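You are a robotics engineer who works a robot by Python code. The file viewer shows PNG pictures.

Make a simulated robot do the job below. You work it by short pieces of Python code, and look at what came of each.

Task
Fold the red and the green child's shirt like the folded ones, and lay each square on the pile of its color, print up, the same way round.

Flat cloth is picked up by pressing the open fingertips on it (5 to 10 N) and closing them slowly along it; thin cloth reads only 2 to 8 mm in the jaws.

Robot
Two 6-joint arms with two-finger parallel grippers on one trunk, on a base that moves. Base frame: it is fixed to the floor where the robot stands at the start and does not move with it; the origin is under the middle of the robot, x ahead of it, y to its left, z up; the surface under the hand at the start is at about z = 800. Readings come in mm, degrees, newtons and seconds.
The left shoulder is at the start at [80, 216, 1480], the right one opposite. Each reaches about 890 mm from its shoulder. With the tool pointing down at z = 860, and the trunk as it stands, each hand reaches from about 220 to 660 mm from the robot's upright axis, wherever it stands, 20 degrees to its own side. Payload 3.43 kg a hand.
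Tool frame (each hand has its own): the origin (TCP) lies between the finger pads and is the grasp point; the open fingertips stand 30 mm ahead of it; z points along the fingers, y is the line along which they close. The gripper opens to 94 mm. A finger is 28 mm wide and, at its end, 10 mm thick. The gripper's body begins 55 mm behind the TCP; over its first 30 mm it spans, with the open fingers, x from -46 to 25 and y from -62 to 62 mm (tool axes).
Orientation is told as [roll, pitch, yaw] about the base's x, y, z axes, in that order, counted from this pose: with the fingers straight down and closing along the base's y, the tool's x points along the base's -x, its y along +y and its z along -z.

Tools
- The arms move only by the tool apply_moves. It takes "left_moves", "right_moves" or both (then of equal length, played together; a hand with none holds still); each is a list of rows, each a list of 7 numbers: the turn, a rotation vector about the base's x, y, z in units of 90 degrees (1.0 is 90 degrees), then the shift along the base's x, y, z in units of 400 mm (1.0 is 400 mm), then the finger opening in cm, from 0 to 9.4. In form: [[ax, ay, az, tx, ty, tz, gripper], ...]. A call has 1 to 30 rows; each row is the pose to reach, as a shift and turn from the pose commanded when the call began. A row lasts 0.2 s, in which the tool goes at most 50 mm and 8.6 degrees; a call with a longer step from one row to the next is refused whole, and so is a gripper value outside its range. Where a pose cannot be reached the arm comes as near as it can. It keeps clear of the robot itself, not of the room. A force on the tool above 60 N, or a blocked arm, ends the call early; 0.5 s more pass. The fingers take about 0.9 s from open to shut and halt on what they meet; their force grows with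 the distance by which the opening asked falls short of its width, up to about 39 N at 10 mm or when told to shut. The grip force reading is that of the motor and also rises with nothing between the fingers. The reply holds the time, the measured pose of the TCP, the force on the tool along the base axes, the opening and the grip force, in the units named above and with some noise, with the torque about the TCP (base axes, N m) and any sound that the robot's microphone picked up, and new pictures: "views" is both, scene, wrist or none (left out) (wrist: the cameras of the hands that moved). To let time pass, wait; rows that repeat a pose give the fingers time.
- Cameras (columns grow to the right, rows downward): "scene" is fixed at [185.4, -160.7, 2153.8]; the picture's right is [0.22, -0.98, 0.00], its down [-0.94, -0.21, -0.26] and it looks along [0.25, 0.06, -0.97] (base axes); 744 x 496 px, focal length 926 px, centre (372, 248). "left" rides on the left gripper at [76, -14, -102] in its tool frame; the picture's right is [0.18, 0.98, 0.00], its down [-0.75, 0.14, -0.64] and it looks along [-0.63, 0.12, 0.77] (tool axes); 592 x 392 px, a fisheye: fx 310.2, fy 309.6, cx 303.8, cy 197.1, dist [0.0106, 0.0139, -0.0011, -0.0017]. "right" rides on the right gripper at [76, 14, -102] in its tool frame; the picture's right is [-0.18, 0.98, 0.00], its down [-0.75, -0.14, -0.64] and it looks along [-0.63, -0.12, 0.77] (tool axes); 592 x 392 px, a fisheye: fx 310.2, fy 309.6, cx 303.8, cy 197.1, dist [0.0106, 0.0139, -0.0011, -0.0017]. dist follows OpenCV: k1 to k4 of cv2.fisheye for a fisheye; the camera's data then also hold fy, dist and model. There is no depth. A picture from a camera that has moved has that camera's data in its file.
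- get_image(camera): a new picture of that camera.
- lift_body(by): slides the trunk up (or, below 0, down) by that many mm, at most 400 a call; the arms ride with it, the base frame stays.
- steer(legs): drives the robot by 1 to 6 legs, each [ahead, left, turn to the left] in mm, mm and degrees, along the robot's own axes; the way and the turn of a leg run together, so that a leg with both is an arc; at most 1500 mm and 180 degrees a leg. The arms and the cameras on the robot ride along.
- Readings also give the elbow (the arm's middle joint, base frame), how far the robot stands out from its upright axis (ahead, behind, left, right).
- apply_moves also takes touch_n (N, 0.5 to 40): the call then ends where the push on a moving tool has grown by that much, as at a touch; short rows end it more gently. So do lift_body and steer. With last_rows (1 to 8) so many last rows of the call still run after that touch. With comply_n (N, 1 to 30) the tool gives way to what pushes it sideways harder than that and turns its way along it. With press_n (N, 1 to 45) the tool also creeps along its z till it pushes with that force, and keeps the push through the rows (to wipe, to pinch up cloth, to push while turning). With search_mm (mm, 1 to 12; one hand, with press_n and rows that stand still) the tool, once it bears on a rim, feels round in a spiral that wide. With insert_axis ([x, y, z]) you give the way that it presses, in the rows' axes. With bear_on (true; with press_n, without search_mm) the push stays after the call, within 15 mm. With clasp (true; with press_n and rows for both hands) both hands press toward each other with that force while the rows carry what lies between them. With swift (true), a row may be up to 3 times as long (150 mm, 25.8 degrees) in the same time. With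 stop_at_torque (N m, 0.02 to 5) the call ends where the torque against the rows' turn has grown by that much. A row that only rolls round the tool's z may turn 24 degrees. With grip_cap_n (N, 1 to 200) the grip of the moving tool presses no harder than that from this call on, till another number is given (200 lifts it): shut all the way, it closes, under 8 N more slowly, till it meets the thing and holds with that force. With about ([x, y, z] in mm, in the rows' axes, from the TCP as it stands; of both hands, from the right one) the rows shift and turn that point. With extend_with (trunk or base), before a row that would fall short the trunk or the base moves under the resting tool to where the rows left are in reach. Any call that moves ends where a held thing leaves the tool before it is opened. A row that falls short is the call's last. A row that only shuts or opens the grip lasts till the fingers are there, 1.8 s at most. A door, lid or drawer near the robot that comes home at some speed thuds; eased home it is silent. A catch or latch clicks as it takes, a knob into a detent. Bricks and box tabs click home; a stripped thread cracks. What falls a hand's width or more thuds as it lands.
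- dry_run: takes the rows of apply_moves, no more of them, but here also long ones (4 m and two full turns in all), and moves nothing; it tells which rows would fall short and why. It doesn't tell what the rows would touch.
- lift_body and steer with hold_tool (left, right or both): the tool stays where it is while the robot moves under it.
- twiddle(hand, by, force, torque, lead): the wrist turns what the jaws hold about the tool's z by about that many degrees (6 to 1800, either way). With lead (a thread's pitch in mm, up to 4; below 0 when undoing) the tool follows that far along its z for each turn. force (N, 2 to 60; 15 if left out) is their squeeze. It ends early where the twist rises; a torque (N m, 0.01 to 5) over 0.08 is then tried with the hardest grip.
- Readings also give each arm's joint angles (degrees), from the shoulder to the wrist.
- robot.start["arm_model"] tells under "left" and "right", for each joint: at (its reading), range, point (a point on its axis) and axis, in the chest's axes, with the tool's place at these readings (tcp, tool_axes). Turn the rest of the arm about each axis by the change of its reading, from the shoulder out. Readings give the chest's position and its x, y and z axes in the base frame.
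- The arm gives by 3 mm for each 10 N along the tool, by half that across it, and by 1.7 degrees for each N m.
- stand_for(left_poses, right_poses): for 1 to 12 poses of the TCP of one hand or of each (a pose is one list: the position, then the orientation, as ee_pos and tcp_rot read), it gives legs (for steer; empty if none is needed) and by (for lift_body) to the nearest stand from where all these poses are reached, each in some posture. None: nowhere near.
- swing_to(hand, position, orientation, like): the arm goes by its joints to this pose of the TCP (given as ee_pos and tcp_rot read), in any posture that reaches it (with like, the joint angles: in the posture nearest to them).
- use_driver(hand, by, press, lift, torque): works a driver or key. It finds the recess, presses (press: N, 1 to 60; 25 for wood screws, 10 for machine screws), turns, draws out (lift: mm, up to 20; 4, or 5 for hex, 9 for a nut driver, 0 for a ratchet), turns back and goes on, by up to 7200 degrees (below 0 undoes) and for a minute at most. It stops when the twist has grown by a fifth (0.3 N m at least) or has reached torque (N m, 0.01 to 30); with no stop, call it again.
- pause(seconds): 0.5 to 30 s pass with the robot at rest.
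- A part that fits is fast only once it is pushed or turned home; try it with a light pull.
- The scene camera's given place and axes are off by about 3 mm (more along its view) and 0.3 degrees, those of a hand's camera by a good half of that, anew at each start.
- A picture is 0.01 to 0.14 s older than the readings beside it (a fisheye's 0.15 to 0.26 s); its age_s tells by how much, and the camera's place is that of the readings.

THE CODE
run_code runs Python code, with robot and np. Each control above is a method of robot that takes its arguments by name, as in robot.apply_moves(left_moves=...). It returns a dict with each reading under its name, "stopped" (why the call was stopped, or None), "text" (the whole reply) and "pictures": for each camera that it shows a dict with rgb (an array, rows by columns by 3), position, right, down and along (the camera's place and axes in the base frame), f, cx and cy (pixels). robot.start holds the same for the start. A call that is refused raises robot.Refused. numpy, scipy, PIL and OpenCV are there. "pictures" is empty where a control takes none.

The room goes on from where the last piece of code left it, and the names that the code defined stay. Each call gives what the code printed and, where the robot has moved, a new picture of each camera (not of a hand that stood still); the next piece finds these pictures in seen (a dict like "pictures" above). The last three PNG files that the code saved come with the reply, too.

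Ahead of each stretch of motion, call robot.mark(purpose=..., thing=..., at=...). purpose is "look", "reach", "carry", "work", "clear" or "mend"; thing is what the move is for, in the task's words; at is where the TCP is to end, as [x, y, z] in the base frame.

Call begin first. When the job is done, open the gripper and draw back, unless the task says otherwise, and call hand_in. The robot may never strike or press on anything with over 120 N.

Request:
begin()

```text
The code runs in /workdir/runs/start0.
time: 0.0
left_ee_pos: [599.0, 257.6, 1012.2]
left_tcp_rot: [0.0, 0.0, -0.1]
left_ft_force: [0.0, 0.0, 0.0]
left_torque: [0.0, 0.0, 0.0]
left_grip_width: 94.1
left_grip_force: 0.1
left_joint angles: [4.6, 28.1, 0.0, 75.8, 0.0, -103.8, -4.7]
left_elbow: [283.0, 232.0, 1178.0]
right_ee_pos: [597.7, -224.0, 1076.5]
right_tcp_rot: [0.0, 0.0, 0.0]
right_ft_force: [0.0, 0.0, 0.0]
right_torque: [0.0, 0.0, 0.0]
right_grip_width: 94.1
right_grip_force: 0.0
right_joint angles: [0.9, 29.9, 0.0, 84.5, 0.0, -114.4, -0.9]
right_elbow: [293.0, -219.0, 1184.0]
trunk travel left (down, up): [-811.0, 29.0]
robot x, y, heading: [-1.5, 2.5, 0.1]
stands out: [640.0, 330.0, 320.0, 300.0]
chest position: [0.4, 0.0, 1479.7]
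chest axes: [[1.0, 0.0, -0.0003], [0.0, 1.0, 0.0], [0.0003, 0.0, 1.0]]
at 0 s; pictures: scene, right, left
```

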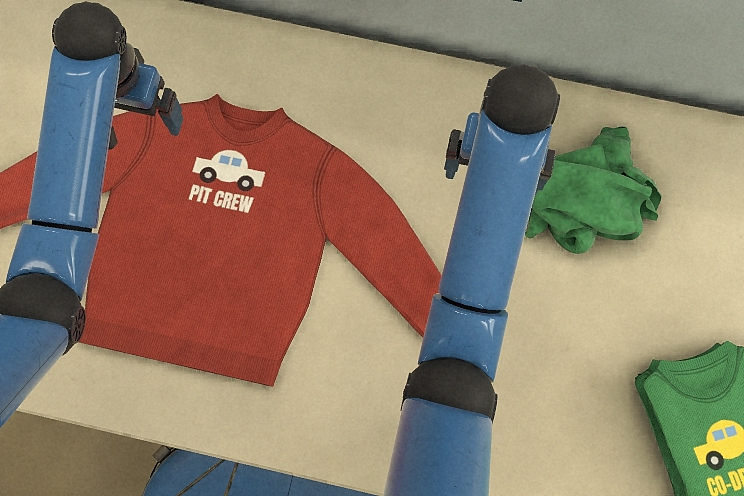

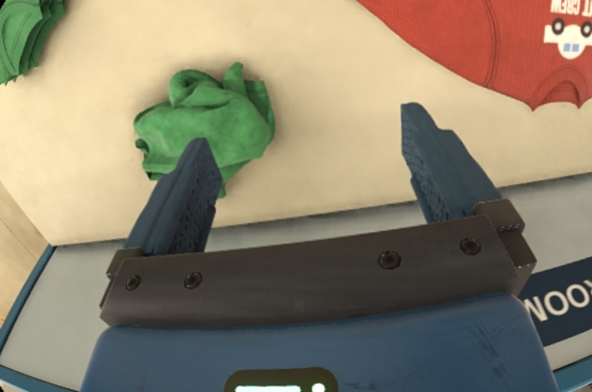

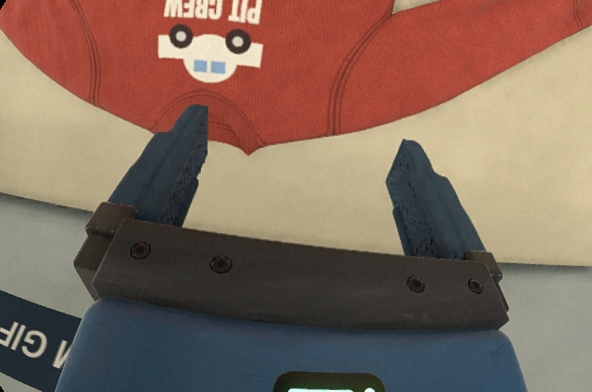

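```python
import numpy as np, cv2, os
from PIL import Image
print(robot.start.keys())
for k,v in robot.start.items():
    if k not in('pictures','text'): print(k,v)
for c,p in robot.start['pictures'].items():
    print(c,{k:v for k,v in p.items() if k!='rgb'})
print(os.listdir('.'))
print([m for m in dir(robot) if not m.startswith('_')])
```

```text
dict_keys(['stopped', 'text', 'time', 'left_ee_pos', 'left_tcp_rot', 'left_ft_force', 'left_torque', 'left_grip_width', 'left_grip_force', 'left_joint angles', 'left_elbow', 'right_ee_pos', 'right_tcp_rot', 'right_ft_force', 'right_torque', 'right_grip_width', 'right_grip_force', 'right_joint angles', 'right_elbow', 'trunk travel left (down, up)', 'robot x, y, heading', 'stands out', 'chest position', 'chest axes', 'pictures', 'arm_model'])
stopped None
time 0.0
left_ee_pos [599.0, 257.6, 1012.2]
left_tcp_rot [0.0, 0.0, -0.1]
left_ft_force [0.0, 0.0, 0.0]
left_torque [0.0, 0.0, 0.0]
left_grip_width 94.1
left_grip_force 0.1
left_joint angles [4.6, 28.1, 0.0, 75.8, 0.0, -103.8, -4.7]
left_elbow [283.0, 232.0, 1178.0]
right_ee_pos [597.7, -224.0, 1076.5]
right_tcp_rot [0.0, 0.0, 0.0]
right_ft_force [0.0, 0.0, 0.0]
right_torque [0.0, 0.0, 0.0]
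right_grip_width 94.1
right_grip_force 0.0
right_joint angles [0.9, 29.9, 0.0, 84.5, 0.0, -114.4, -0.9]
right_elbow [293.0, -219.0, 1184.0]
trunk travel left (down, up) [-811.0, 29.0]
robot x, y, heading [-1.5, 2.5, 0.1]
stands out [640.0, 330.0, 320.0, 300.0]
chest position [0.4, 0.0, 1479.7]
chest axes [[1.0, 0.0, -0.0003], [0.0, 1.0, 0.0], [0.0003, 0.0, 1.0]]
arm_model {'left': {'at': [4.61, 28.08, 0.0, 75.77, -0.03, -103.84, -4.68], 'range': [[-107.0, 107.0], [-66.0, 124.0], [0.0, 0.0], [2.0, 147.0], [-164.0, 164.0], [-115.0, 115.0], [-172.0, 172.0]], 'point': [[79.5, 215.6, 102.1], [79.6, 215.6, 0.2], [130.6, 219.7, -95.7], [282.2, 232.0, -302.1], [389.4, 240.6, -313.7], [598.4, 257.5, -261.9], [598.4, 257.5, -331.9]], 'axis': [[-0.0003, 0.0, 1.0], [0.0805, -0.9968, 0.0], [0.0, 0.0, 0.0], [0.0805, -0.9968, 0.0], [-0.9677, -0.0781, -0.2395], [0.0806, -0.9967, -0.0005], [-0.0003, -0.0005, 1.0]], 'slides': [False, False, False, False, False, False, False], 'tcp': [598.4, 257.6, -466.9], 'tool_axes': [[-1.0, 0.001, -0.0003], [0.001, 1.0, 0.0005], [0.0003, 0.0005, -1.0]]}, 'right': {'at': [0.92, 29.94, 0.0, 84.47, -0.01, -114.4, -0.91], 'range': [[-107.0, 107.0], [-66.0, 124.0], [0.0, 0.0], [2.0, 147.0], [-164.0, 164.0], [-115.0, 115.0], [-172.0, 172.0]], 'point': [[79.5, -215.6, 102.1], [79.6, -215.6, 0.2], [133.9, -216.5, -94.0], [292.6, -219.1, -295.3], [400.4, -220.8, -287.0], [597.0, -223.9, -197.7], [597.0, -224.0, -267.7]], 'axis': [[0.0003, 0.0, -1.0], [-0.016, -0.9999, 0.0], [0.0, 0.0, 0.0], [-0.016, -0.9999, 0.0], [0.9104, -0.0146, 0.4136], [-0.0161, -0.9999, 0.0002], [0.0006, -0.0002, -1.0]], 'slides': [False, False, False, False, False, False, False], 'tcp': [597.1, -224.0, -402.7], 'tool_axes': [[-1.0, 0.0003, -0.0006], [0.0003, 1.0, -0.0002], [0.0006, -0.0002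, -1.0]]}}
scene {'position': array([ 185.4, -160.7, 2153.8]), 'right': array([ 0.2194, -0.9756,  0.    ]), 'down': array([-0.9421, -0.2119, -0.2601]), 'along': array([ 0.2537,  0.0571, -0.9656]), 'f': 925.5, 'cx': 372.0, 'cy': 248.0, 'age_s': 0.037}
right {'position': array([ 521.3, -207.9, 1179.4]), 'right': array([1.833e-01, 9.830e-01, 7.000e-04]), 'down': array([ 0.7539, -0.1411,  0.6417]), 'along': array([ 0.631 , -0.1172, -0.7669]), 'f': 310.2, 'cx': 303.8, 'cy': 197.1, 'fy': 309.6, 'dist': array([ 0.0106,  0.0139, -0.0011, -0.0017]), 'model': 'fisheye', 'age_s': 0.194}
left {'position': array([ 522.4,  243.7, 1113.9]), 'right': array([-0.1842,  0.9829,  0.0013]), 'down': array([0.754 , 0.1404, 0.6417]), 'along': array([ 0.6306,  0.1192, -0.7669]), 'f': 310.2, 'cx': 303.8, 'cy': 197.1, 'fy': 309.6, 'dist': array([ 0.0106,  0.0139, -0.0011, -0.0017]), 'model': 'fisheye', 'age_s': 0.197}
['now.json', '.link', '.new', '.mark', '.shown', 'printed.txt', 'pics']
['Refused', 'start']
at 0 s; pictures: none, as the robot has not moved
```

```python
def proj(p,P):
    P=np.asarray(P,float); d=P-np.asarray(p['position'])
    x=d@np.asarray(p['right']); y=d@np.asarray(p['down']); z=d@np.asarray(p['along'])
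    if p.get('model')=='fisheye':
        r=np.hypot(x,y); th=np.arctan2(r,z); k=p['dist']
        thd=th*(1+k[0]*th**2+k[1]*th**4+k[2]*th**6+k[3]*th**8)
        s=thd/np.maximum(r,1e-9)
        u=p['cx']+p['f']*x*s; v=p['cy']+p['fy']*y*s
        bad=th>1.45
    else:
        u=p['cx']+p['f']*x/z; v=p['cy']+p['f']*y/z; bad=z<=0
    return np.stack([np.where(bad,-1e4,u),np.where(bad,-1e4,v)],-1)
def ray(p,u,v):
    if p.get('model')=='fisheye':
        a=(u-p['cx'])/p['f']; b=(v-p['cy'])/p['fy']; thd=np.hypot(a,b); th=thd; k=p['dist']
        for _ in range(20):
            th=thd/(1+k[0]*th**2+k[1]*th**4+k[2]*th**6+k[3]*th**8)
        s=np.sin(th)/max(thd,1e-9); d=np.array([a*s,b*s,np.cos(th)])
    else:
        d=np.array([(u-p['cx'])/p['f'],(v-p['cy'])/p['f'],1.])
    w=d[0]*np.asarray(p['right'])+d[1]*np.asarray(p['down'])+d[2]*np.asarray(p['along'])
    return w/np.linalg.norm(w)
def bp(p,u,v,z=800):
    w=ray(p,u,v); o=np.asarray(p['position']); return o+w*(z-o[2])/w[2]
def ortho(p,xr=(150,900),yr=(-900,900),z=800,s=0.8,grid=100,fn=None):
    # up = +x, left = +y
    xs=np.arange(xr[1],xr[0],-1/s); ys=np.arange(yr[1],yr[0],-1/s)
    X,Y=np.meshgrid(xs,ys,indexing='ij')
    uv=proj(p,np.stack([X,Y,np.full_like(X,z)],-1)).astype(np.float32)
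    im=cv2.remap(np.ascontiguousarray(p['rgb']),uv[...,0],uv[...,1],cv2.INTER_CUBIC)
    if grid:
        ov=im.copy()
        for x in range(int(np.ceil(xr[0]/grid))*grid,int(xr[1]),grid):
            r=int(round((xr[1]-x)*s)); cv2.line(ov,(0,r),(im.shape[1],r),(0,255,255),1)
        for y in range(int(np.ceil(yr[0]/grid))*grid,int(yr[1]),grid):
            c=int(round((yr[1]-y)*s)); cv2.line(ov,(c,0),(c,im.shape[0]),(0,255,255),1)
        im=cv2.addWeighted(im,0.7,ov,0.3,0)
        for x in range(int(np.ceil(xr[0]/grid))*grid,int(xr[1]),grid):
            r=int(round((xr[1]-x)*s)); cv2.putText(im,str(x),(2,r-2),0,0.4,(255,255,255),1,cv2.LINE_AA)
        for y in range(int(np.ceil(yr[0]/grid))*grid,int(yr[1]),grid):
            c=int(round((yr[1]-y)*s)); cv2.putText(im,str(y),(c+2,12),0,0.4,(255,255,255),1,cv2.LINE_AA)
    if fn: Image.fromarray(im).save(fn)
    return im
P0=robot.start['pictures']
ortho(P0['scene'],fn='o_scene.png');ortho(P0['left'],xr=(100,1000),yr=(-400,1300),fn='o_left.png');ortho(P0['right'],xr=(100,1000),yr=(-1200,500),fn='o_right.png');
```

```text
at 0 s; pictures: o_scene.png, o_left.png, o_right.png
```

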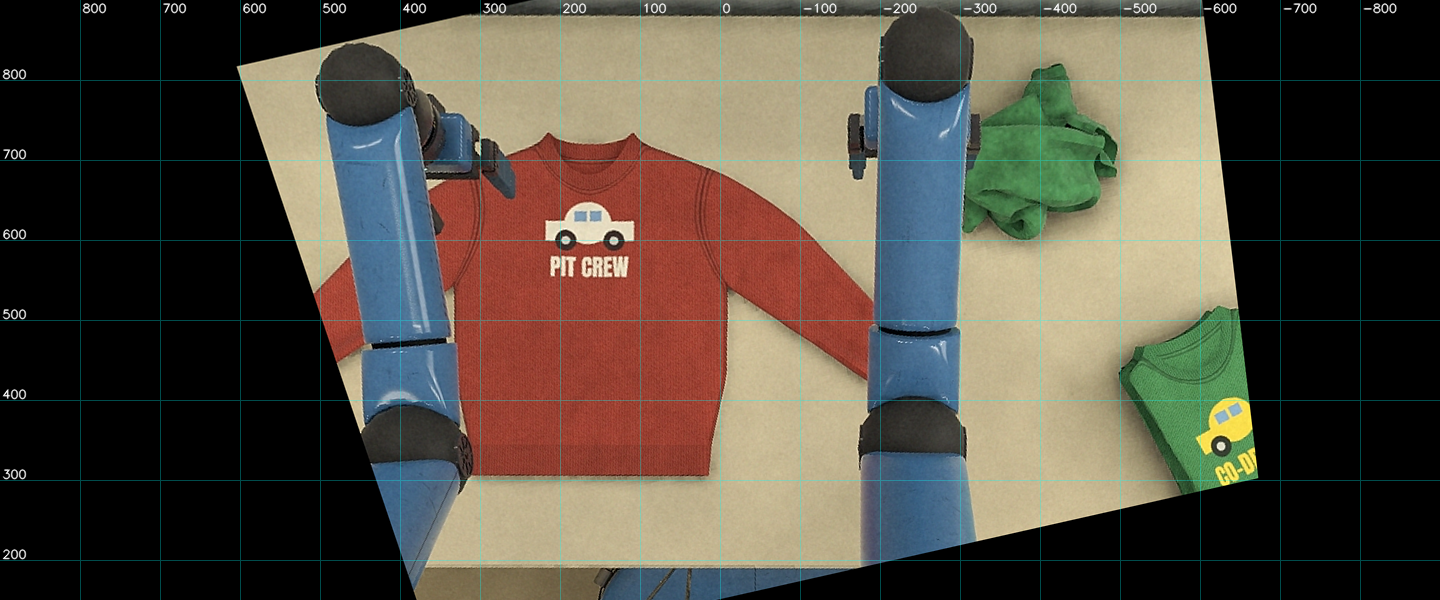

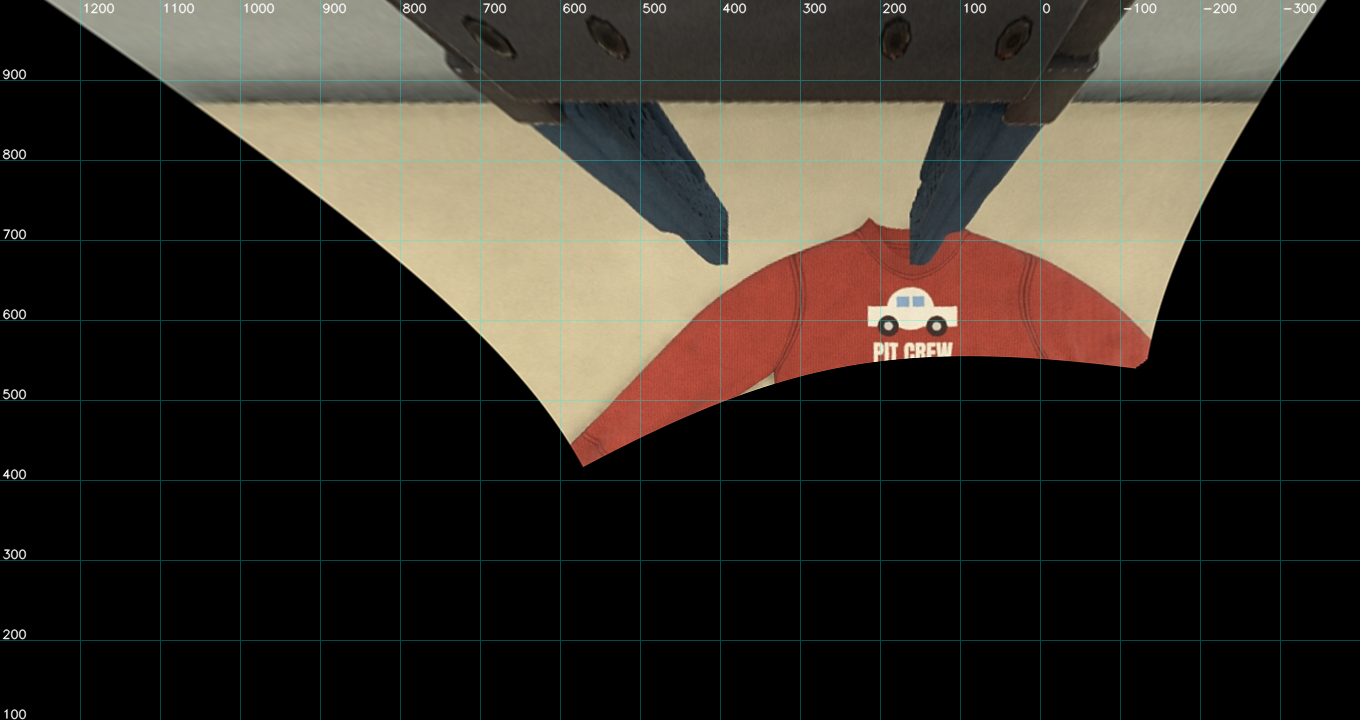

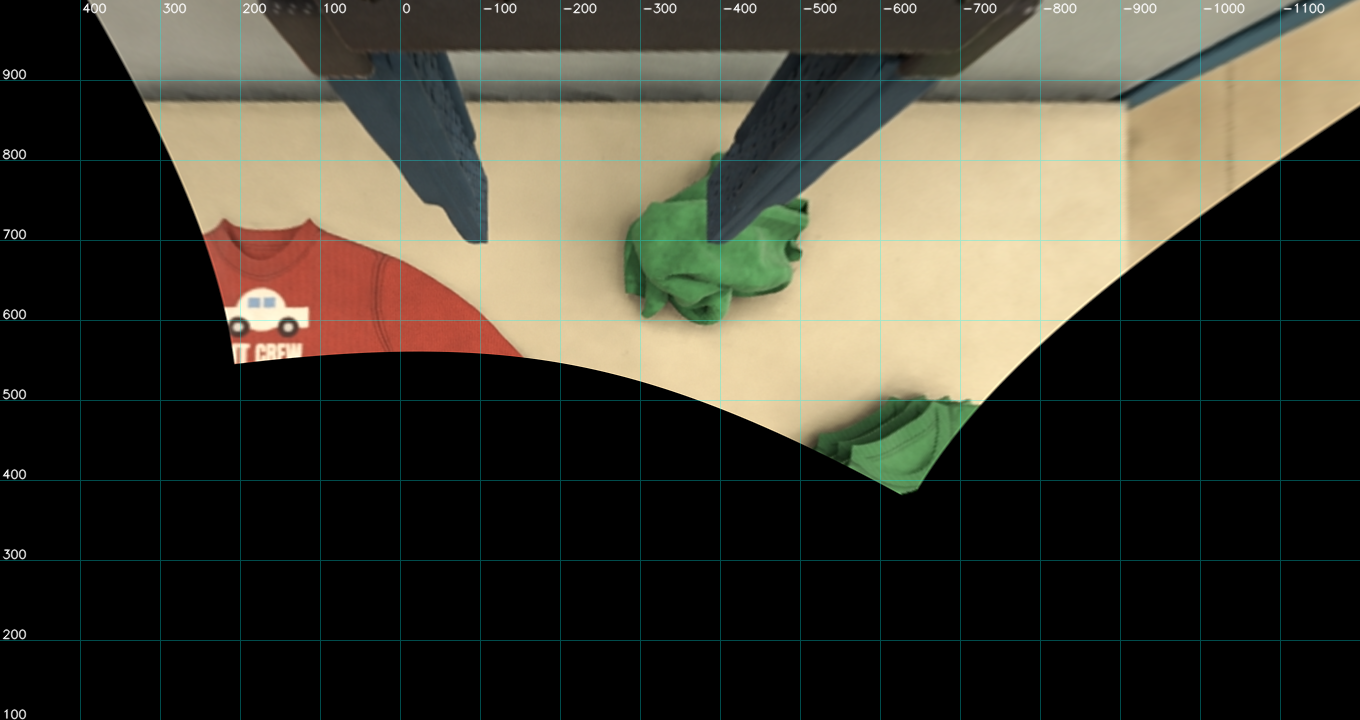

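```python
from scipy.spatial.transform import Rotation as Rot, Slerp
from scipy.optimize import least_squares
R0=np.diag([-1.,1,-1])
def Rrpy(r,p,y): return Rot.from_euler('xyz',[r,p,y],degrees=True).as_matrix()@R0
def rpy(R): return Rot.from_matrix(R@R0.T).as_euler('xyz',degrees=True)
AM=robot.start['arm_model']
S={k:v for k,v in robot.start.items() if k not in ('pictures','arm_model')}
def upd(r):
    for k,v in r.items():
        if k not in('pictures',): S[k]=v
    return r
def fk(h,q):
    m=AM[h]; R=np.eye(3); t=np.zeros(3); pts=[]
    for i in range(7):
        a=np.array(m['axis'][i]); p=np.array(m['point'][i])
        pts.append(R@p+t)
        if np.linalg.norm(a)<.5: continue
        Ri=Rot.from_rotvec(a/np.linalg.norm(a)*np.radians(q[i]-m['at'][i])).as_matrix()
        t=R@(p-Ri@p)+t; R=R@Ri
    return R@np.array(m['tcp'])+t, R@np.array(m['tool_axes']).T, pts
def ik(h,P,R,q0=None,chest=None,Rc=None):
    m=AM[h]; chest=np.array(S['chest position']) if chest is None else np.array(chest)
    Rc=np.array(S['chest axes']).T if Rc is None else Rc
    Pc=Rc.T@(np.array(P)-chest); Rl=Rc.T@R
    idx=[0,1,3,4,5,6]; q0=np.array(S[h+'_joint angles'] if q0 is None else q0,float)
    lo=np.array([m['range'][i][0] for i in idx]); hi=np.array([m['range'][i][1] for i in idx])
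    def f(x):
        q=np.zeros(7); q[idx]=x; p,r,_=fk(h,q)
        return np.r_[p-Pc, 300*Rot.from_matrix(r@Rl.T).as_rotvec()]
    s=least_squares(f,np.clip(q0[idx],lo+.01,hi-.01),bounds=(lo,hi))
    q=np.zeros(7); q[idx]=s.x
    return q.round(1), round(float(np.linalg.norm(s.fun)),1)
for P,o in [((330,-540,1000),(0,0,-55)),((330,-540,1040),(0,0,-55)),((350,-560,1060),(0,0,-55)),((380,620,1060),(0,0,55)),((700,250,830),(0,0,0)),((760,250,830),(0,0,0)),((250,250,830),(0,0,0)),((400,250,1250),(0,-45,0)),((500,250,1250),(0,-30,0)),((500,250,1350),(0,-60,0))]:
    h='left' if P[1]>0 else 'right'
    print(P,o,ik(h,P,Rrpy(*o)), Rrpy(*o)[:,2].round(2))
print(open('now.json').read()[:600]); print(os.listdir('pics'))
```

```text
(330, -540, 1000) (0, 0, -55) (array([  52.4,    9.9,    0. ,  100.4,    0. , -110.4,    2.6]), 0.0) [ 0.  0. -1.]
(330, -540, 1040) (0, 0, -55) (array([  52.4,   11.1,    0. ,  105.1,    0. , -115. ,    2.6]), 9.4) [ 0.  0. -1.]
(350, -560, 1060) (0, 0, -55) (array([  51.9,   16. ,    0. ,  101. ,    0. , -115. ,    3.1]), 16.6) [ 0.  0. -1.]
(380, 620, 1060) (0, 0, 55) (array([  53.4,   26.9,    0. ,   86.3,   -0. , -113.3,    1.6]), 0.0) [ 0.  0. -1.]
(700, 250, 830) (0, 0, 0) (array([  3.2,  47.5,   0. ,  12.5,  -0. , -53.9,  -3.2]), 70.6) [ 0.  0. -1.]
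(760, 250, 830) (0, 0, 0) (array([  2.9,  49.5,   0. ,  12.5,   0. , -52.4,  -2.9]), 114.2) [ 0.  0. -1.]
(250, 250, 830) (0, 0, 0) (array([ 11.4, -26.5,   0. , 104.2,  -0. , -77.6, -11.4]), 0.0) [ 0.  0. -1.]
(400, 250, 1250) (0, -45, 0) (array([  12.6,    3.8,    0. ,  147. ,   10.9, -110.1,   -5.9]), 67.1) [ 0.71  0.   -0.71]
(500, 250, 1250) (0, -30, 0) (array([   6.2,   13.7,    0. ,  136.4,    3.7, -115. ,   -3.5]), 37.3) [ 0.5   0.   -0.87]
(500, 250, 1350) (0, -60, 0) (array([   8.3,   20.2,    0. ,  147. ,    7.9, -108.4,   -1.8]), 20.2) [ 0.87  0.   -0.5 ]
{"scene": "pics/001_scene", "right": "pics/001_right", "left": "pics/001_left"}
['001_scene.png', '001_right.png', '000_scene.png', '000_left.json', '001_right.json', '000_left.png', '000_scene.json', '000_right.png', '001_left.png', '001_left.json', '001_scene.json', '000_right.json']
at 0 s; pictures: none, as the robot has not moved
```

```python
from scipy.interpolate import PchipInterpolator
def cur(h): return np.array(S[h+'_ee_pos'],float), Rrpy(*S[h+'_tcp_rot'])
G={'left':9.4,'right':9.4}
def asR(o): 
    o=np.asarray(o,float); return o if o.shape==(3,3) else Rrpy(*o)
def plan(wl=None,wr=None,v=40,w=7.5,nmin=1,ease=True):
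    """waypoints: (pos, rpy|R|None, grip cm|None); both lists equally long. returns absolute poses per row"""
    W={h:wp for h,wp in (('left',wl),('right',wr)) if wp}
    K={}
    for h,wp in W.items():
        p,R=cur(h); ps=[p];Rs=[R];gs=[G[h]]
        for x in wp:
            x=list(x)+[None]*(3-len(x))
            ps.append(ps[-1] if x[0] is None else np.array(x[0],float)); Rs.append(Rs[-1] if x[1] is None else asR(x[1])); gs.append(gs[-1] if x[2] is None else x[2])
        K[h]=(np.array(ps),Rs,np.array(gs,float))
    n=len(next(iter(K.values()))[0])
    vs=np.broadcast_to(v,(n-1,))
    d=np.full(n-1,0.3)
    for h,(ps,Rs,gs) in K.items():
        for i in range(n-1):
            ang=np.degrees(Rot.from_matrix(Rs[i+1]@Rs[i].T).magnitude())
            d[i]=max(d[i],np.linalg.norm(ps[i+1]-ps[i])/vs[i],ang/w)
    T=np.r_[0,np.cumsum(d)]
    N=max(nmin,int(np.ceil(T[-1]+(1 if ease else 0))))
    while True:
        if ease and N>=4:
            wt=np.ones(N); wt[0]=wt[-1]=0.5; t=np.cumsum(wt)/wt.sum()*T[-1]
        else: t=np.arange(1,N+1)/N*T[-1]
        t=np.minimum(t,T[-1]); out={}; ok=True
        for h,(ps,Rs,gs) in K.items():
            P=PchipInterpolator(T,ps)(t) if n>2 else ps[0]+(ps[1]-ps[0])*(t/T[-1])[:,None]
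            RR=Slerp(T,Rot.from_matrix(np.array(Rs)))(t); g=np.interp(t,T,gs)
            out[h]=[(P[i],RR[i].as_matrix(),g[i]) for i in range(N)]
            PP=np.vstack([ps[0],P]); 
            if np.linalg.norm(np.diff(PP,axis=0),axis=1).max()>max(49,vs.max()*1.2 if vs.max()>50 else 0): ok=False
            Rl=[Rs[0]]+[o[1] for o in out[h]]
            if max(np.degrees(Rot.from_matrix(Rl[i+1]@Rl[i].T).magnitude()) for i in range(N))>max(8.5,w*1.1 if w>8.6 else 0): ok=False
        if ok: return out
        N+=1
def rows(h,poses):
    p0,Rr=cur(h)
    return [list(map(float,np.r_[Rot.from_matrix(R@Rr.T).as_rotvec()/(np.pi/2),(p-p0)/400,np.clip(g,0,9.4)])) for p,R,g in poses]
def show(r=None):
    r=S if r is None else r
    if r.get('stopped'): print('STOPPED',r['stopped'])
    for h in('left','right'):
        if h+'_ee_pos' in r: print(h,r[h+'_ee_pos'],r[h+'_tcp_rot'],'F',r.get(h+'_ft_force'),'w',r.get(h+'_grip_width'),'gf',r.get(h+'_grip_force'),'q',r.get(h+'_joint angles'))
def dry(pl):
    N=len(next(iter(pl.values()))); st=max(1,int(np.ceil(N/30)))
    kw={h+'_moves':rows(h,pl[h][::-1][::st][::-1]) for h in pl}
    r=robot.dry_run(**kw); print(N,'rows;',r['text']); return r
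def play(pl,quiet=False,**kw):
    N=len(next(iter(pl.values()))); nc=int(np.ceil(N/30)); b=np.linspace(0,N,nc+1).round().astype(int)
    for i in range(nc):
        a={h+'_moves':rows(h,pl[h][b[i]:b[i+1]]) for h in pl}
        r=upd(robot.apply_moves(**a,**kw))
        for h in pl: G[h]=float(pl[h][b[i+1]-1][2])
        if r['stopped']: break
    if not quiet or r['stopped']: show(r)
    return r
def go(wl=None,wr=None,v=40,w=7.5,nmin=1,ease=True,**kw): return play(plan(wl,wr,v,w,nmin,ease),**kw)
pl=plan([((500,450,1050),(0,0,30)),((360,600,1040),(0,0,62))],[((470,-400,1060),(0,0,-28)),((320,-520,1005),(0,0,-62))])
dry(pl)
```

```text
12 rows; right hand would fall short: row 2, 3, 4, 5, 6, 7, 8, 9, 10 (row 2: joint 5 at its end (1 is at the shoulder); short by 30.0 mm and 4.0 degrees; another posture of the arm reaches the last pose; with extend_with the robot looks for a place from which the rows are in reach)
at 0 s; pictures: scene
```

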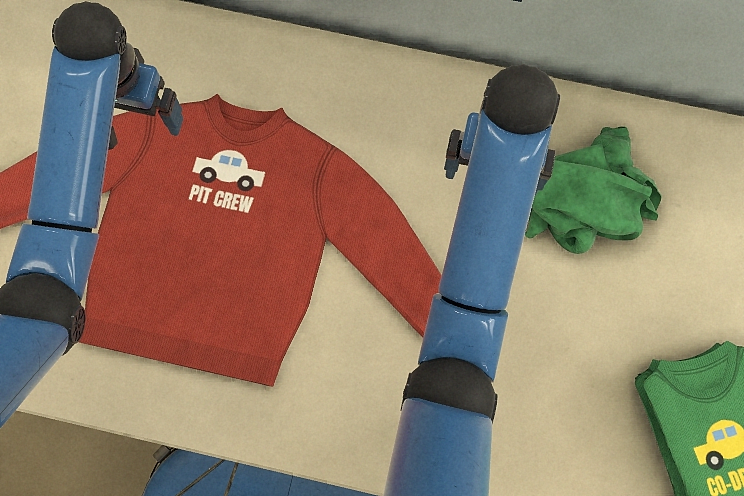

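```python
pl=plan([((520,450,1040),(0,0,30)),((360,600,1040),(0,0,62))],[((495,-410,1035),(0,0,-28)),((320,-520,1000),(0,0,-62))])
r=dry(pl)
if 'short' not in r['text']:
    robot.mark(purpose='look',thing='the piles of folded shirts',at=[360,600,1040])
    play(pl)
```

```text
12 rows; every row is in reach
left [359.4, 600.6, 1040.5] [0.0, 0.0, 62.1] F [-0.4, -1.3, 1.0] w 94.1 gf 0.0 q [54.0, 21.7, 0.0, 91.1, 0.0, -112.8, 8.0]
right [319.2, -519.5, 999.9] [0.2, -0.2, -61.9] F [-1.2, -0.8, 1.0] w 94.1 gf 0.0 q [51.9, 6.4, 0.0, 105.0, 0.1, -111.2, 10.1]
at 3 s; pictures: scene, right, left
```

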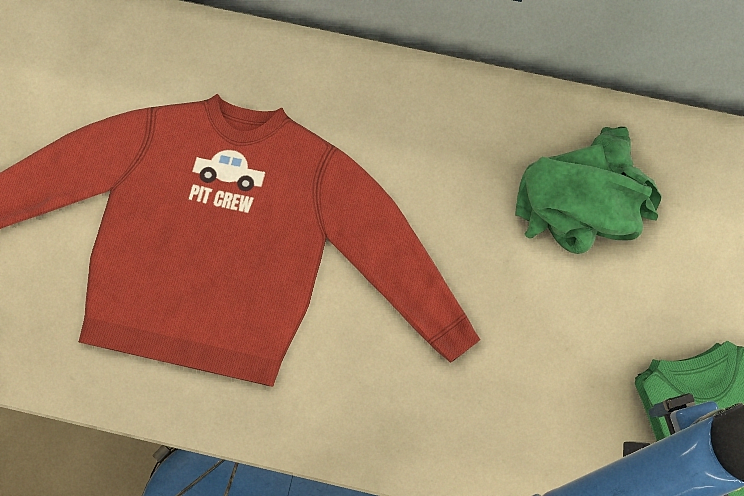

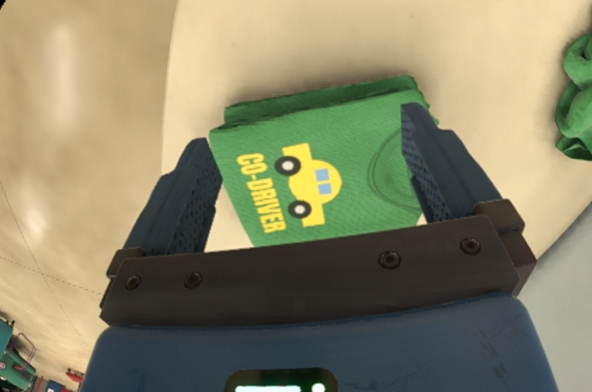

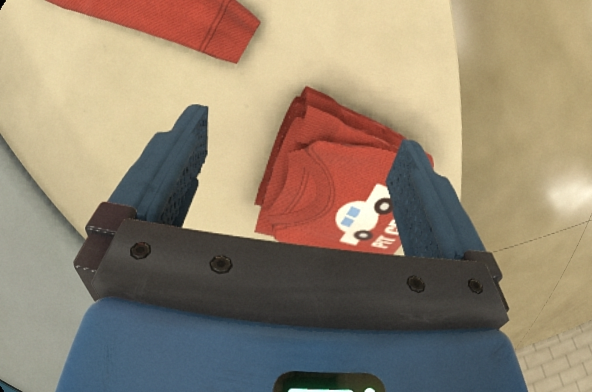

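```python
P1=dict(seen)
a=ortho(P1['right'],xr=(150,600),yr=(-900,-400),z=845,s=1.6,grid=50)
b=ortho(P1['left'],xr=(150,600),yr=(500,1000),z=845,s=1.6,grid=50)
Image.fromarray(np.hstack([b,a])).save('piles.png')
def big(p,box,k,fn):
    x0,y0,x1,y1=box; im=cv2.resize(np.ascontiguousarray(p['rgb'][y0:y1,x0:x1]),None,fx=k,fy=k,interpolation=cv2.INTER_CUBIC)
    if fn: Image.fromarray(im).save(fn)
    return im
a=big(P1['right'],(190,50,460,270),3,None); b=big(P1['left'],(200,50,470,270),3,None)
Image.fromarray(np.hstack([b,a])).save('piles_raw.png')
ortho(P1['scene'],xr=(150,900),yr=(-700,650),z=803,s=1.1,grid=50,fn='o_scene.png');
```

```text
at 3 s; pictures: piles.png, piles_raw.png, o_scene.png
```

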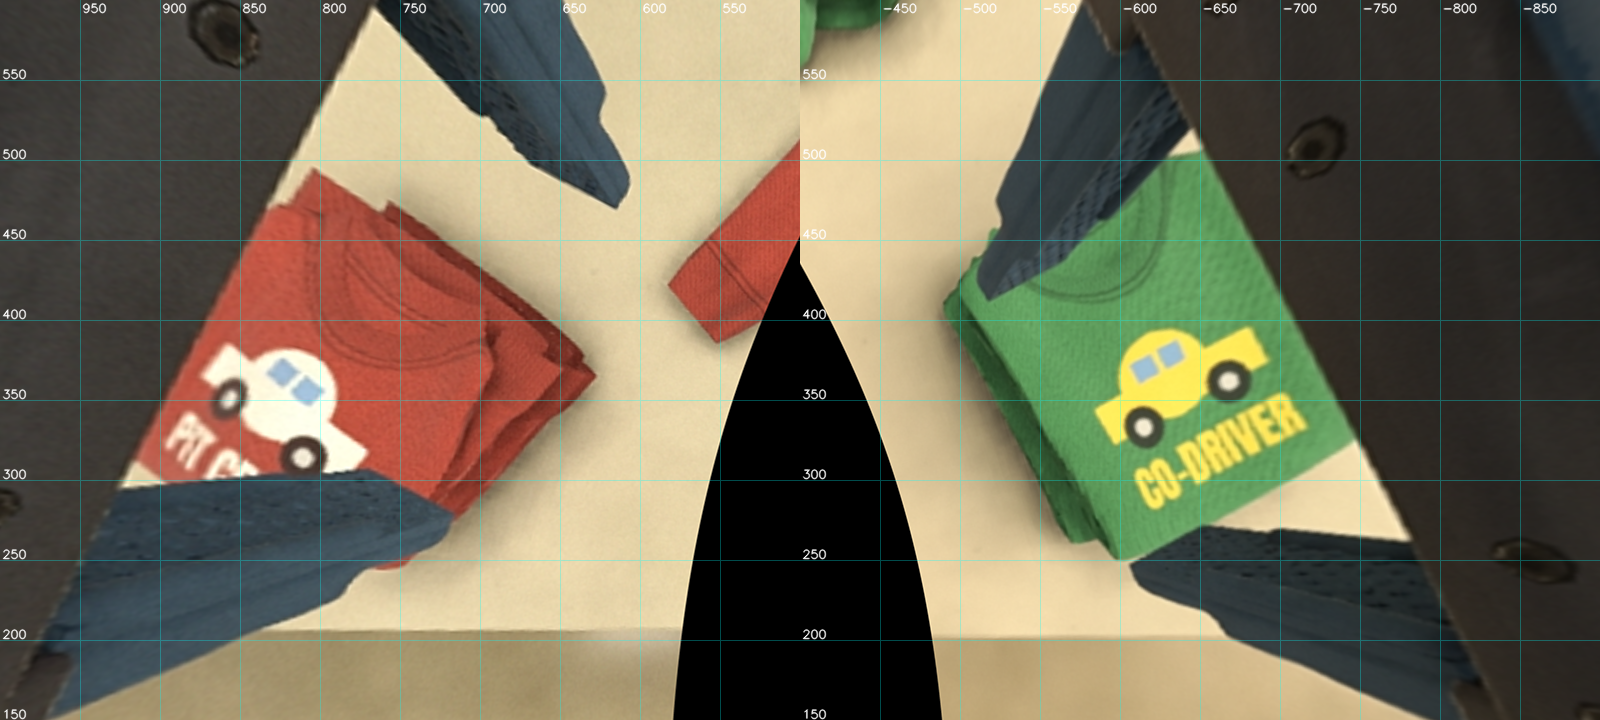

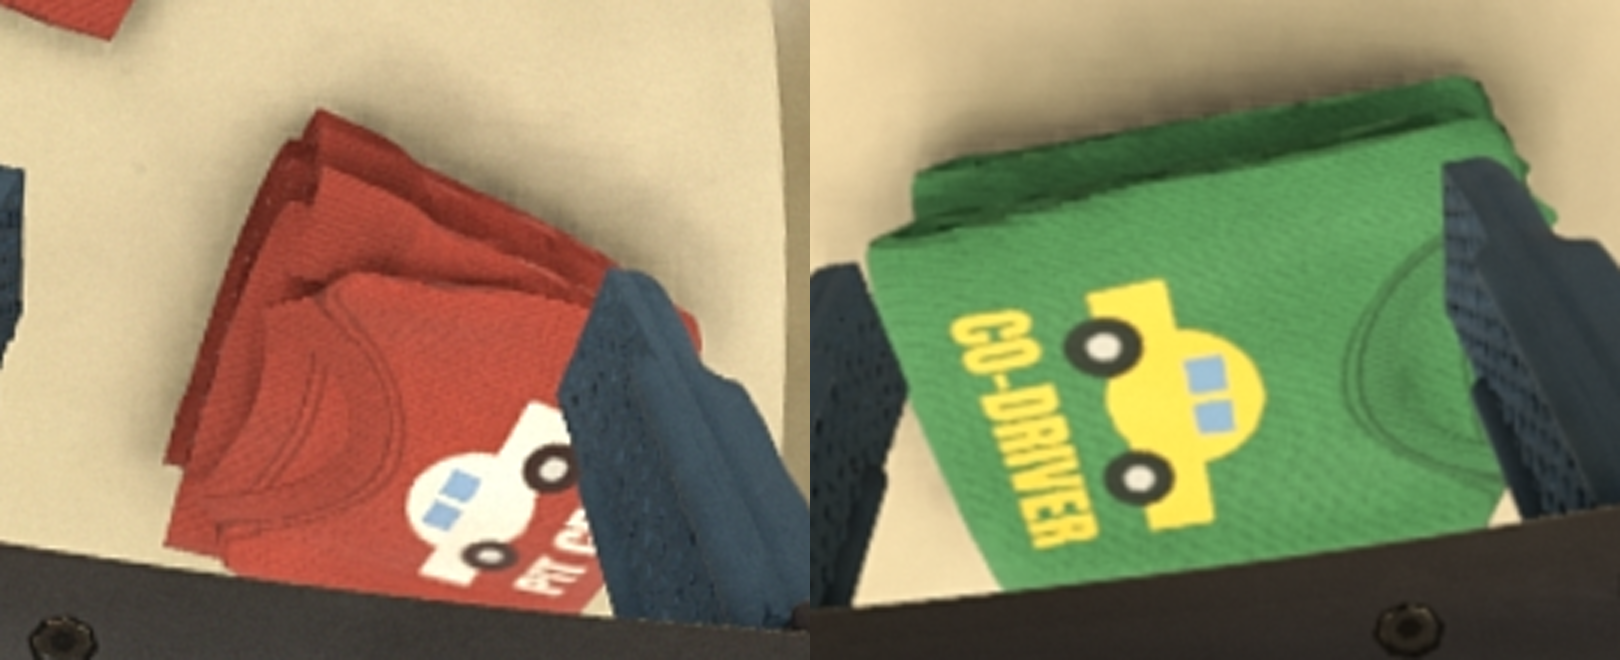

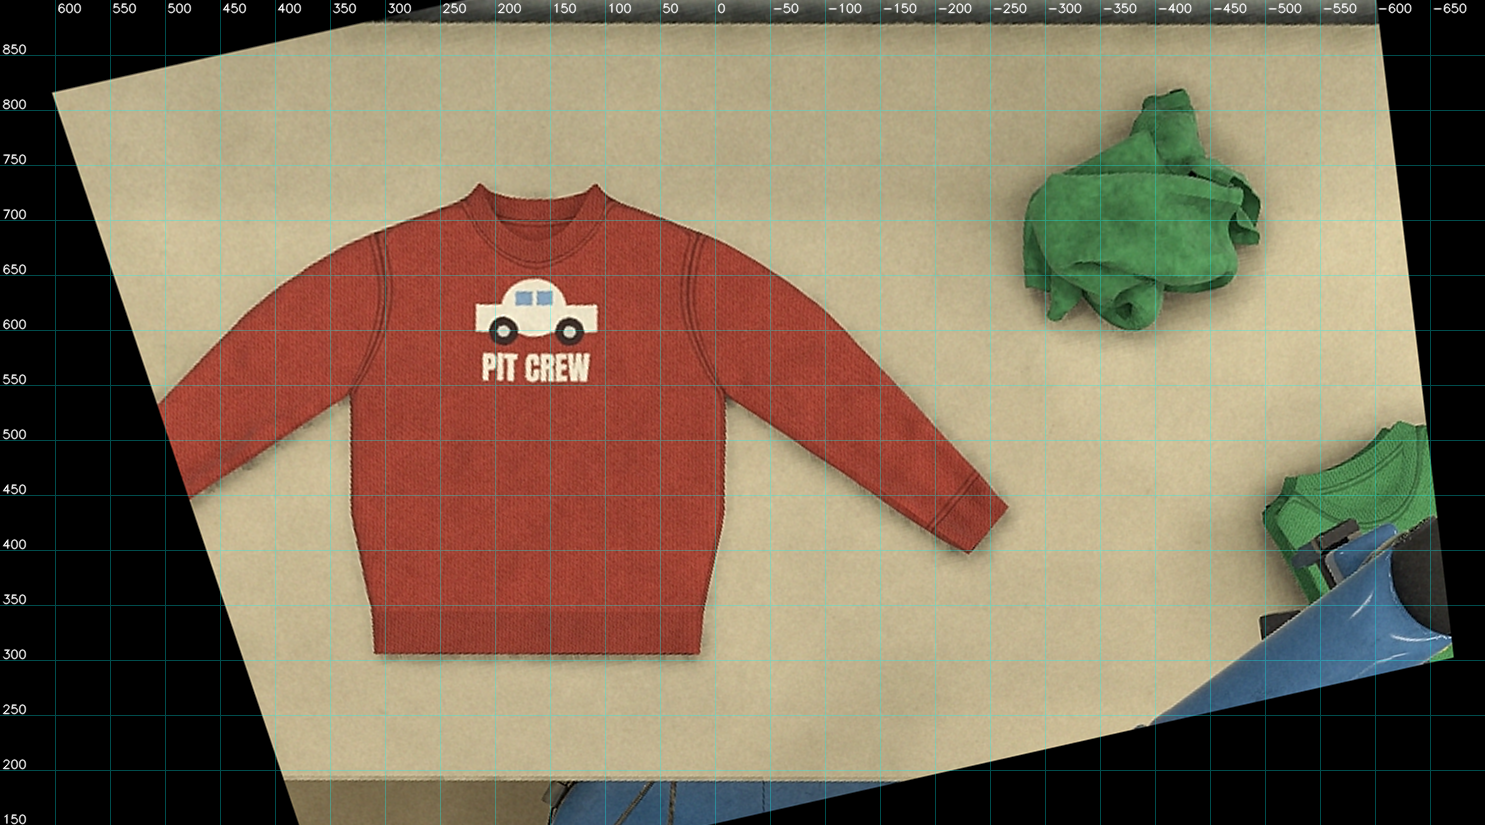

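```python
robot.mark(purpose='reach',thing='the red shirt',at=[675,303,830])
r=upd(robot.steer(legs=[[0,158,0]])); print(r['text'])
print({k:v for k,v in r['pictures']['scene'].items() if k!='rgb'})
```

```text
time: 5.1
left_ee_pos: [357.4, 761.5, 1039.0]
left_tcp_rot: [-0.1, 0.1, 62.2]
left_ft_force: [0.9, -0.7, 1.7]
left_torque: [0.17, 0.13, 0.14]
left_grip_width: 94.1
left_grip_force: 0.1
left_joint angles: [54.0, 21.6, 0.0, 91.1, 0.1, -112.8, 8.0]
left_elbow: [177.0, 511.0, 1157.0]
right_ee_pos: [321.8, -357.9, 1001.2]
right_tcp_rot: [0.0, -0.2, -61.6]
right_ft_force: [-2.4, -1.1, 0.3]
right_torque: [-0.08, -0.36, -0.02]
right_grip_width: 94.1
right_grip_force: 0.0
right_joint angles: [51.8, 6.4, 0.0, 105.0, 0.1, -111.3, 10.1]
right_elbow: [129.0, -117.0, 1124.0]
trunk travel left (down, up): [-811.0, 29.0]
robot x, y, heading: [3.2, 163.6, 0.2]
stands out: [420.0, 330.0, 660.0, 570.0]
chest position: [0.2, 161.3, 1479.7]
chest axes: [[1.0, 0.0039, -0.0002], [-0.0039, 1.0, -0.002], [0.0002, 0.002, 1.0]]
{'position': array([ 185.4, -160.7, 2153.8]), 'right': array([ 0.2194, -0.9756,  0.    ]), 'down': array([-0.9421, -0.2119, -0.2601]), 'along': array([ 0.2537,  0.0571, -0.9656]), 'f': 925.5, 'cx': 372.0, 'cy': 248.0, 'age_s': 0.019}
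at 5 s; pictures: scene, right, left
```

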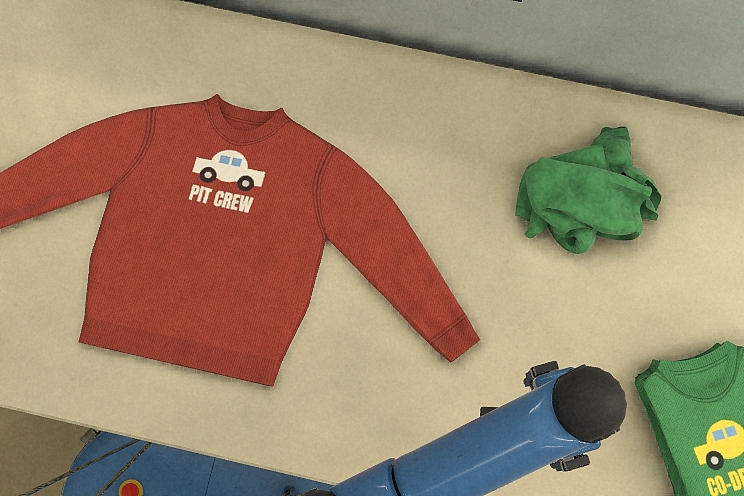

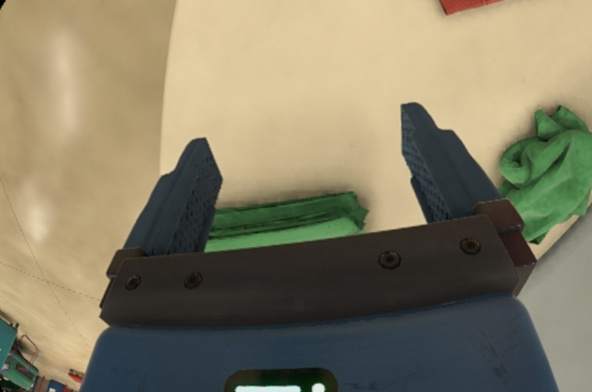

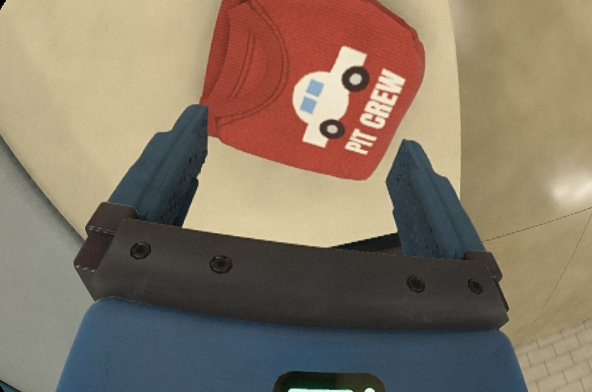

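```python
P2=dict(seen)
def tri(obs):
    A=np.zeros((3,3)); b=np.zeros(3)
    for p,u,v in obs:
        w=ray(p,u,v); M=np.eye(3)-np.outer(w,w); A+=M; b+=M@np.asarray(p['position'])
    X=np.linalg.solve(A,b)
    err=[np.linalg.norm(np.cross(X-p['position'],ray(p,u,v))) for p,u,v in obs]
    return X.round(1),np.round(err,1)
print('red wheel L',tri([(P1['left'],362.7,235),(P2['left'],333,129.5)]))
print('red wheel R',tri([(P1['left'],383.5,206),(P2['left'],355,79)]))
print('green wheel L',tri([(P1['right'],288,165.5),(P2['scene'],715,460)]))
print('flat wheels',tri([(P0['left'],237.5,41),(P0['scene'],208.5,174),(P0['right'],557,25)]),tri([(P0['left'],181,35.5),(P0['scene'],245,184),(P0['right'],584,27)]))
a=ortho(P1['left'],xr=(180,560),yr=(580,960),z=860,s=2,grid=50)
b=ortho(P2['left'],xr=(180,560),yr=(580,960),z=860,s=2,grid=50)
Image.fromarray(np.hstack([a,b])).save('piles.png')
big(P2['right'],(190,160,400,280),5,'gp.png');
```

```text
red wheel L (array([349.1, 830.7, 868.6]), array([0.8, 0.8]))
red wheel R (array([316.5, 783.7, 873.2]), array([0.3, 0.3]))
green wheel L (array([ 334.4, -608.2,  854.7]), array([2., 2.]))
flat wheels (array([604.8, 189.6, 756.9]), array([ 7.1, 15.9, 10.3])) (array([582.6, 137.3, 845.6]), array([ 8.8, 14. ,  7.9]))
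at 5 s; pictures: piles.png, gp.png
```

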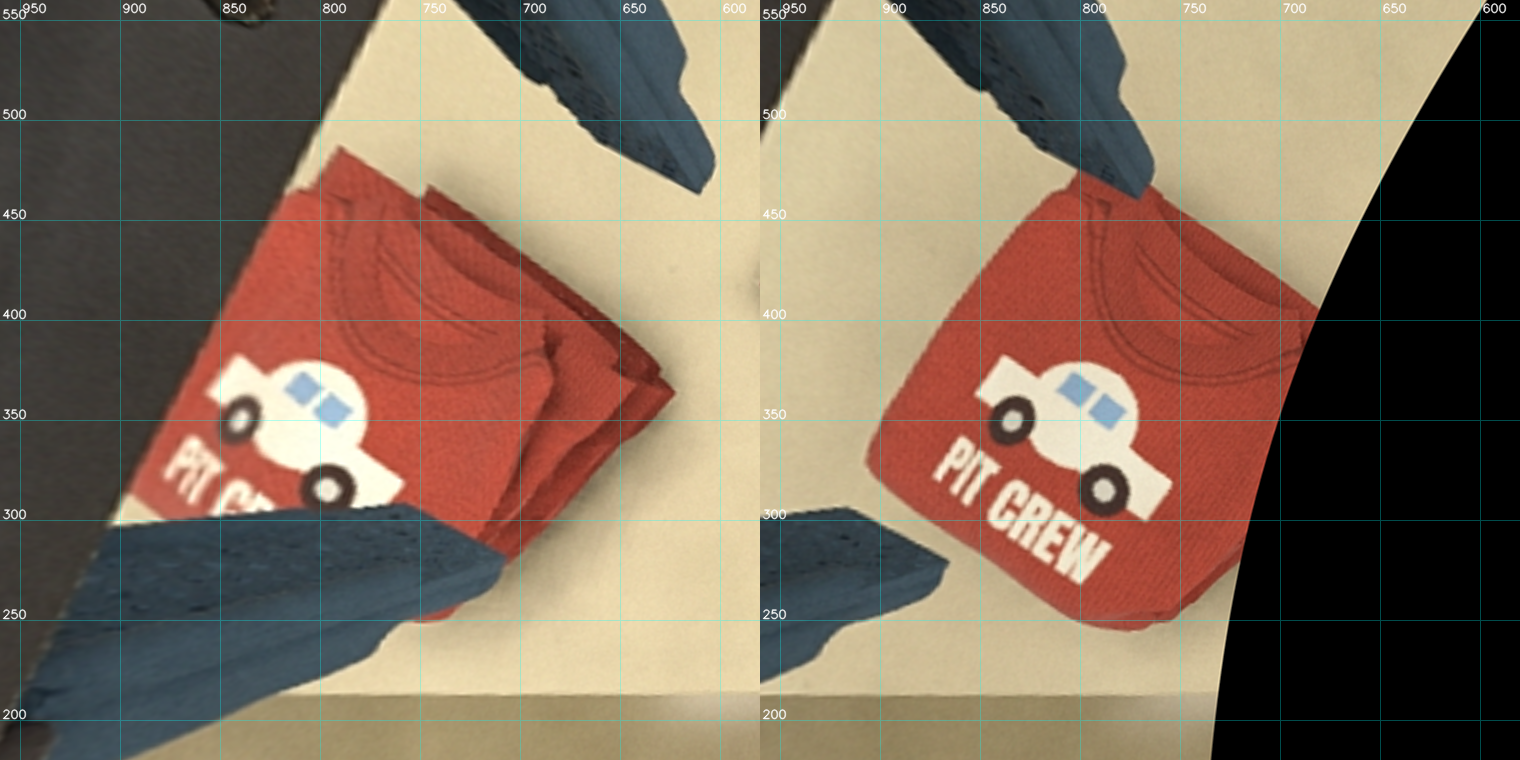

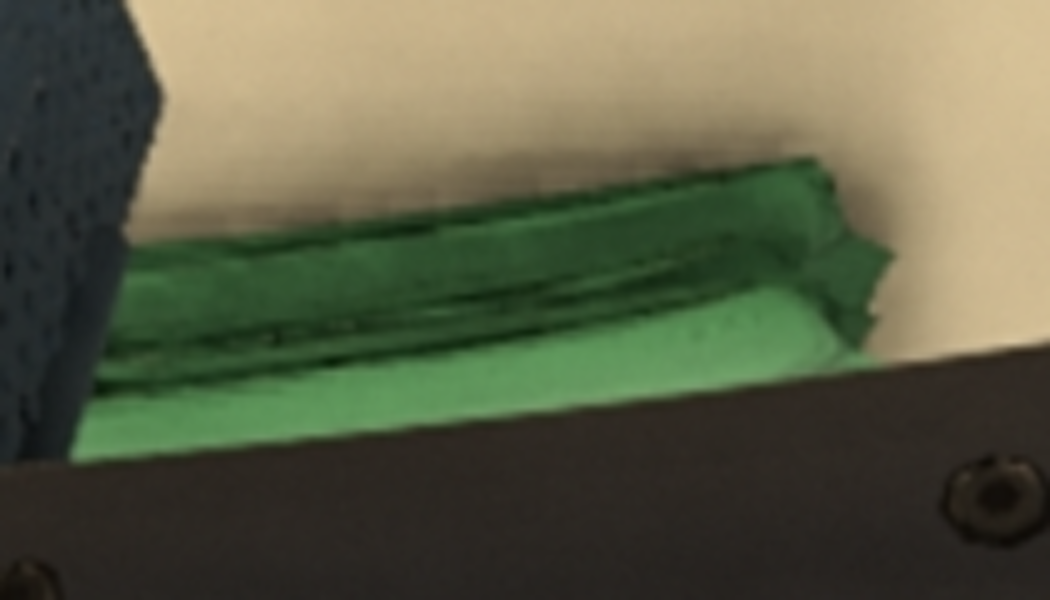

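```python
ch=np.array(S['chest position'])+[0,0,-165]
for nm,P,Rl,Rr in [('grip',(665,0,830),Rrpy(0,0,90),Rrpy(0,0,-90))]:
    print(ik('left',(665,303,830),Rl,chest=ch),ik('right',(665,23,830),Rr,chest=ch))
def Ry(d): return Rot.from_euler('y',d,degrees=True).as_matrix()
def Rx(d): return Rot.from_euler('x',d,degrees=True).as_matrix()
def Rz(d): return Rot.from_euler('z',d,degrees=True).as_matrix()
for x,z,pt in [(665,1000,-15),(690,1150,-35),(700,1260,-50),(600,1100,-40),(450,950,-25),(290,835,-10),(260,835,0)]:
    print(x,z,pt,ik('left',(x,303,z),Ry(pt)@Rrpy(0,0,90),chest=ch,q0=[-7,40,0,60,0,-100,97]),ik('right',(x,23,z),Ry(pt)@Rrpy(0,0,-90),chest=ch,q0=[-7,40,0,60,0,-100,-97]))
pl=plan([((560,560,1040),(0,0,75),7),((665,303,1030),(0,0,90),4.2)],[((530,-220,1020),(0,0,-75),7),((665,23,1030),(0,0,-90),4.2)])
r=dry(pl)
```

```text
(array([ -7.4,  42.8,   0. ,  46.9,  -0.1, -89.7,  97.2]), 0.0) (array([ -7.3,  42.5,   0. ,  47.4,   0.1, -89.8,  97.6]), 0.0)
665 1000 -15 (array([  -8.1,   38.2,    0. ,   85.4,   -2.3, -108.8,   96.9]), 0.0) (array([ -15.7,   55.2,    0. ,    2. ,  -80. ,  -20.9, -172. ]), 318.3)
690 1150 -35 (array([  -8.8,   44.8,    0. ,   99. ,   -5.3, -109. ,   95.2]), 0.0) (array([ -18.2,   69.2,    0. ,    2. ,  -80.7,  -32.4, -172. ]), 317.1)
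700 1260 -50 (array([  -9.3,   51.4,    0. ,  104.5,   -7.3, -106.1,   93.8]), 0.0) (array([ -17.8,   79.2,    0. ,    2. ,  -85.1,  -33.9, -172. ]), 309.6)
600 1100 -40 (array([ -11. ,   26.8,    0. ,  121.1,   -7.4, -108.3,   95.9]), 0.0) (array([  -8. ,   -5.4,    0. ,   98.2,  -93.9,   -2.4, -172. ]), 321.4)
450 950 -25 (array([ -14.8,   -0.7,    0. ,  132.5,   -6.5, -107.4,  101.2]), 0.0) (array([ -89.7,  -56.6,    0. ,  147. ,  -47.9,  -86.2, -172. ]), 256.4)
290 835 -10 (array([-23. , -25.5,   0. , 133.9,  -4. , -99.2, 111.8]), 0.0) (array([ -91.8,  -51.4,    0. ,  139.2,  -25.4,  -86.6, -172. ]), 150.9)
260 835 0 (array([-2.230e+01, -2.450e+01,  0.000e+00,  1.339e+02, -1.000e-01,
       -1.094e+02,  1.121e+02]), 0.0) (array([ -92.9,  -51.6,    0. ,  142. ,  -16.1,  -88.8, -172. ]), 154.3)
16 rows; every row is in reach
at 5 s; pictures: scene
```

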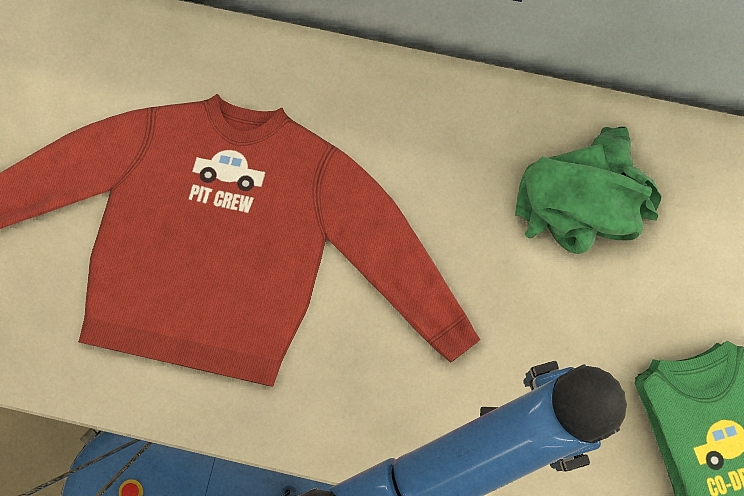

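```python
robot.mark(purpose='reach',thing='the red shirt',at=[665,303,835])
play(pl)
r=upd(robot.lift_body(by=-165)); show(); print(S['chest position'],S['trunk travel left (down, up)'])
```

```text
left [665.2, 301.2, 1031.6] [0.1, 0.1, 89.9] F [0.0, -0.7, 1.1] w 43.8 gf 0.1 q [-7.3, 42.2, 0.0, 54.7, 0.2, -96.9, 97.0]
right [665.0, 20.7, 1029.0] [0.0, 0.0, -90.1] F [-1.0, -1.7, -0.3] w 43.8 gf 0.0 q [-7.4, 41.9, 0.0, 54.8, 0.0, -96.6, 97.7]
left [665.1, 301.5, 866.9] [0.1, 0.1, 89.9] F [-0.8, -1.6, 0.7] w 43.8 gf 0.1 q [-7.2, 42.3, 0.0, 54.5, 0.2, -96.8, 97.0]
right [664.6, 20.9, 864.8] [0.0, 0.0, -90.1] F [-2.4, -0.3, 1.4] w 43.8 gf 0.2 q [-7.4, 41.9, 0.0, 54.8, 0.0, -96.7, 97.7]
[-0.2, 158.3, 1314.6] [-646.0, 194.0]
at 12 s; pictures: scene, right, left
```

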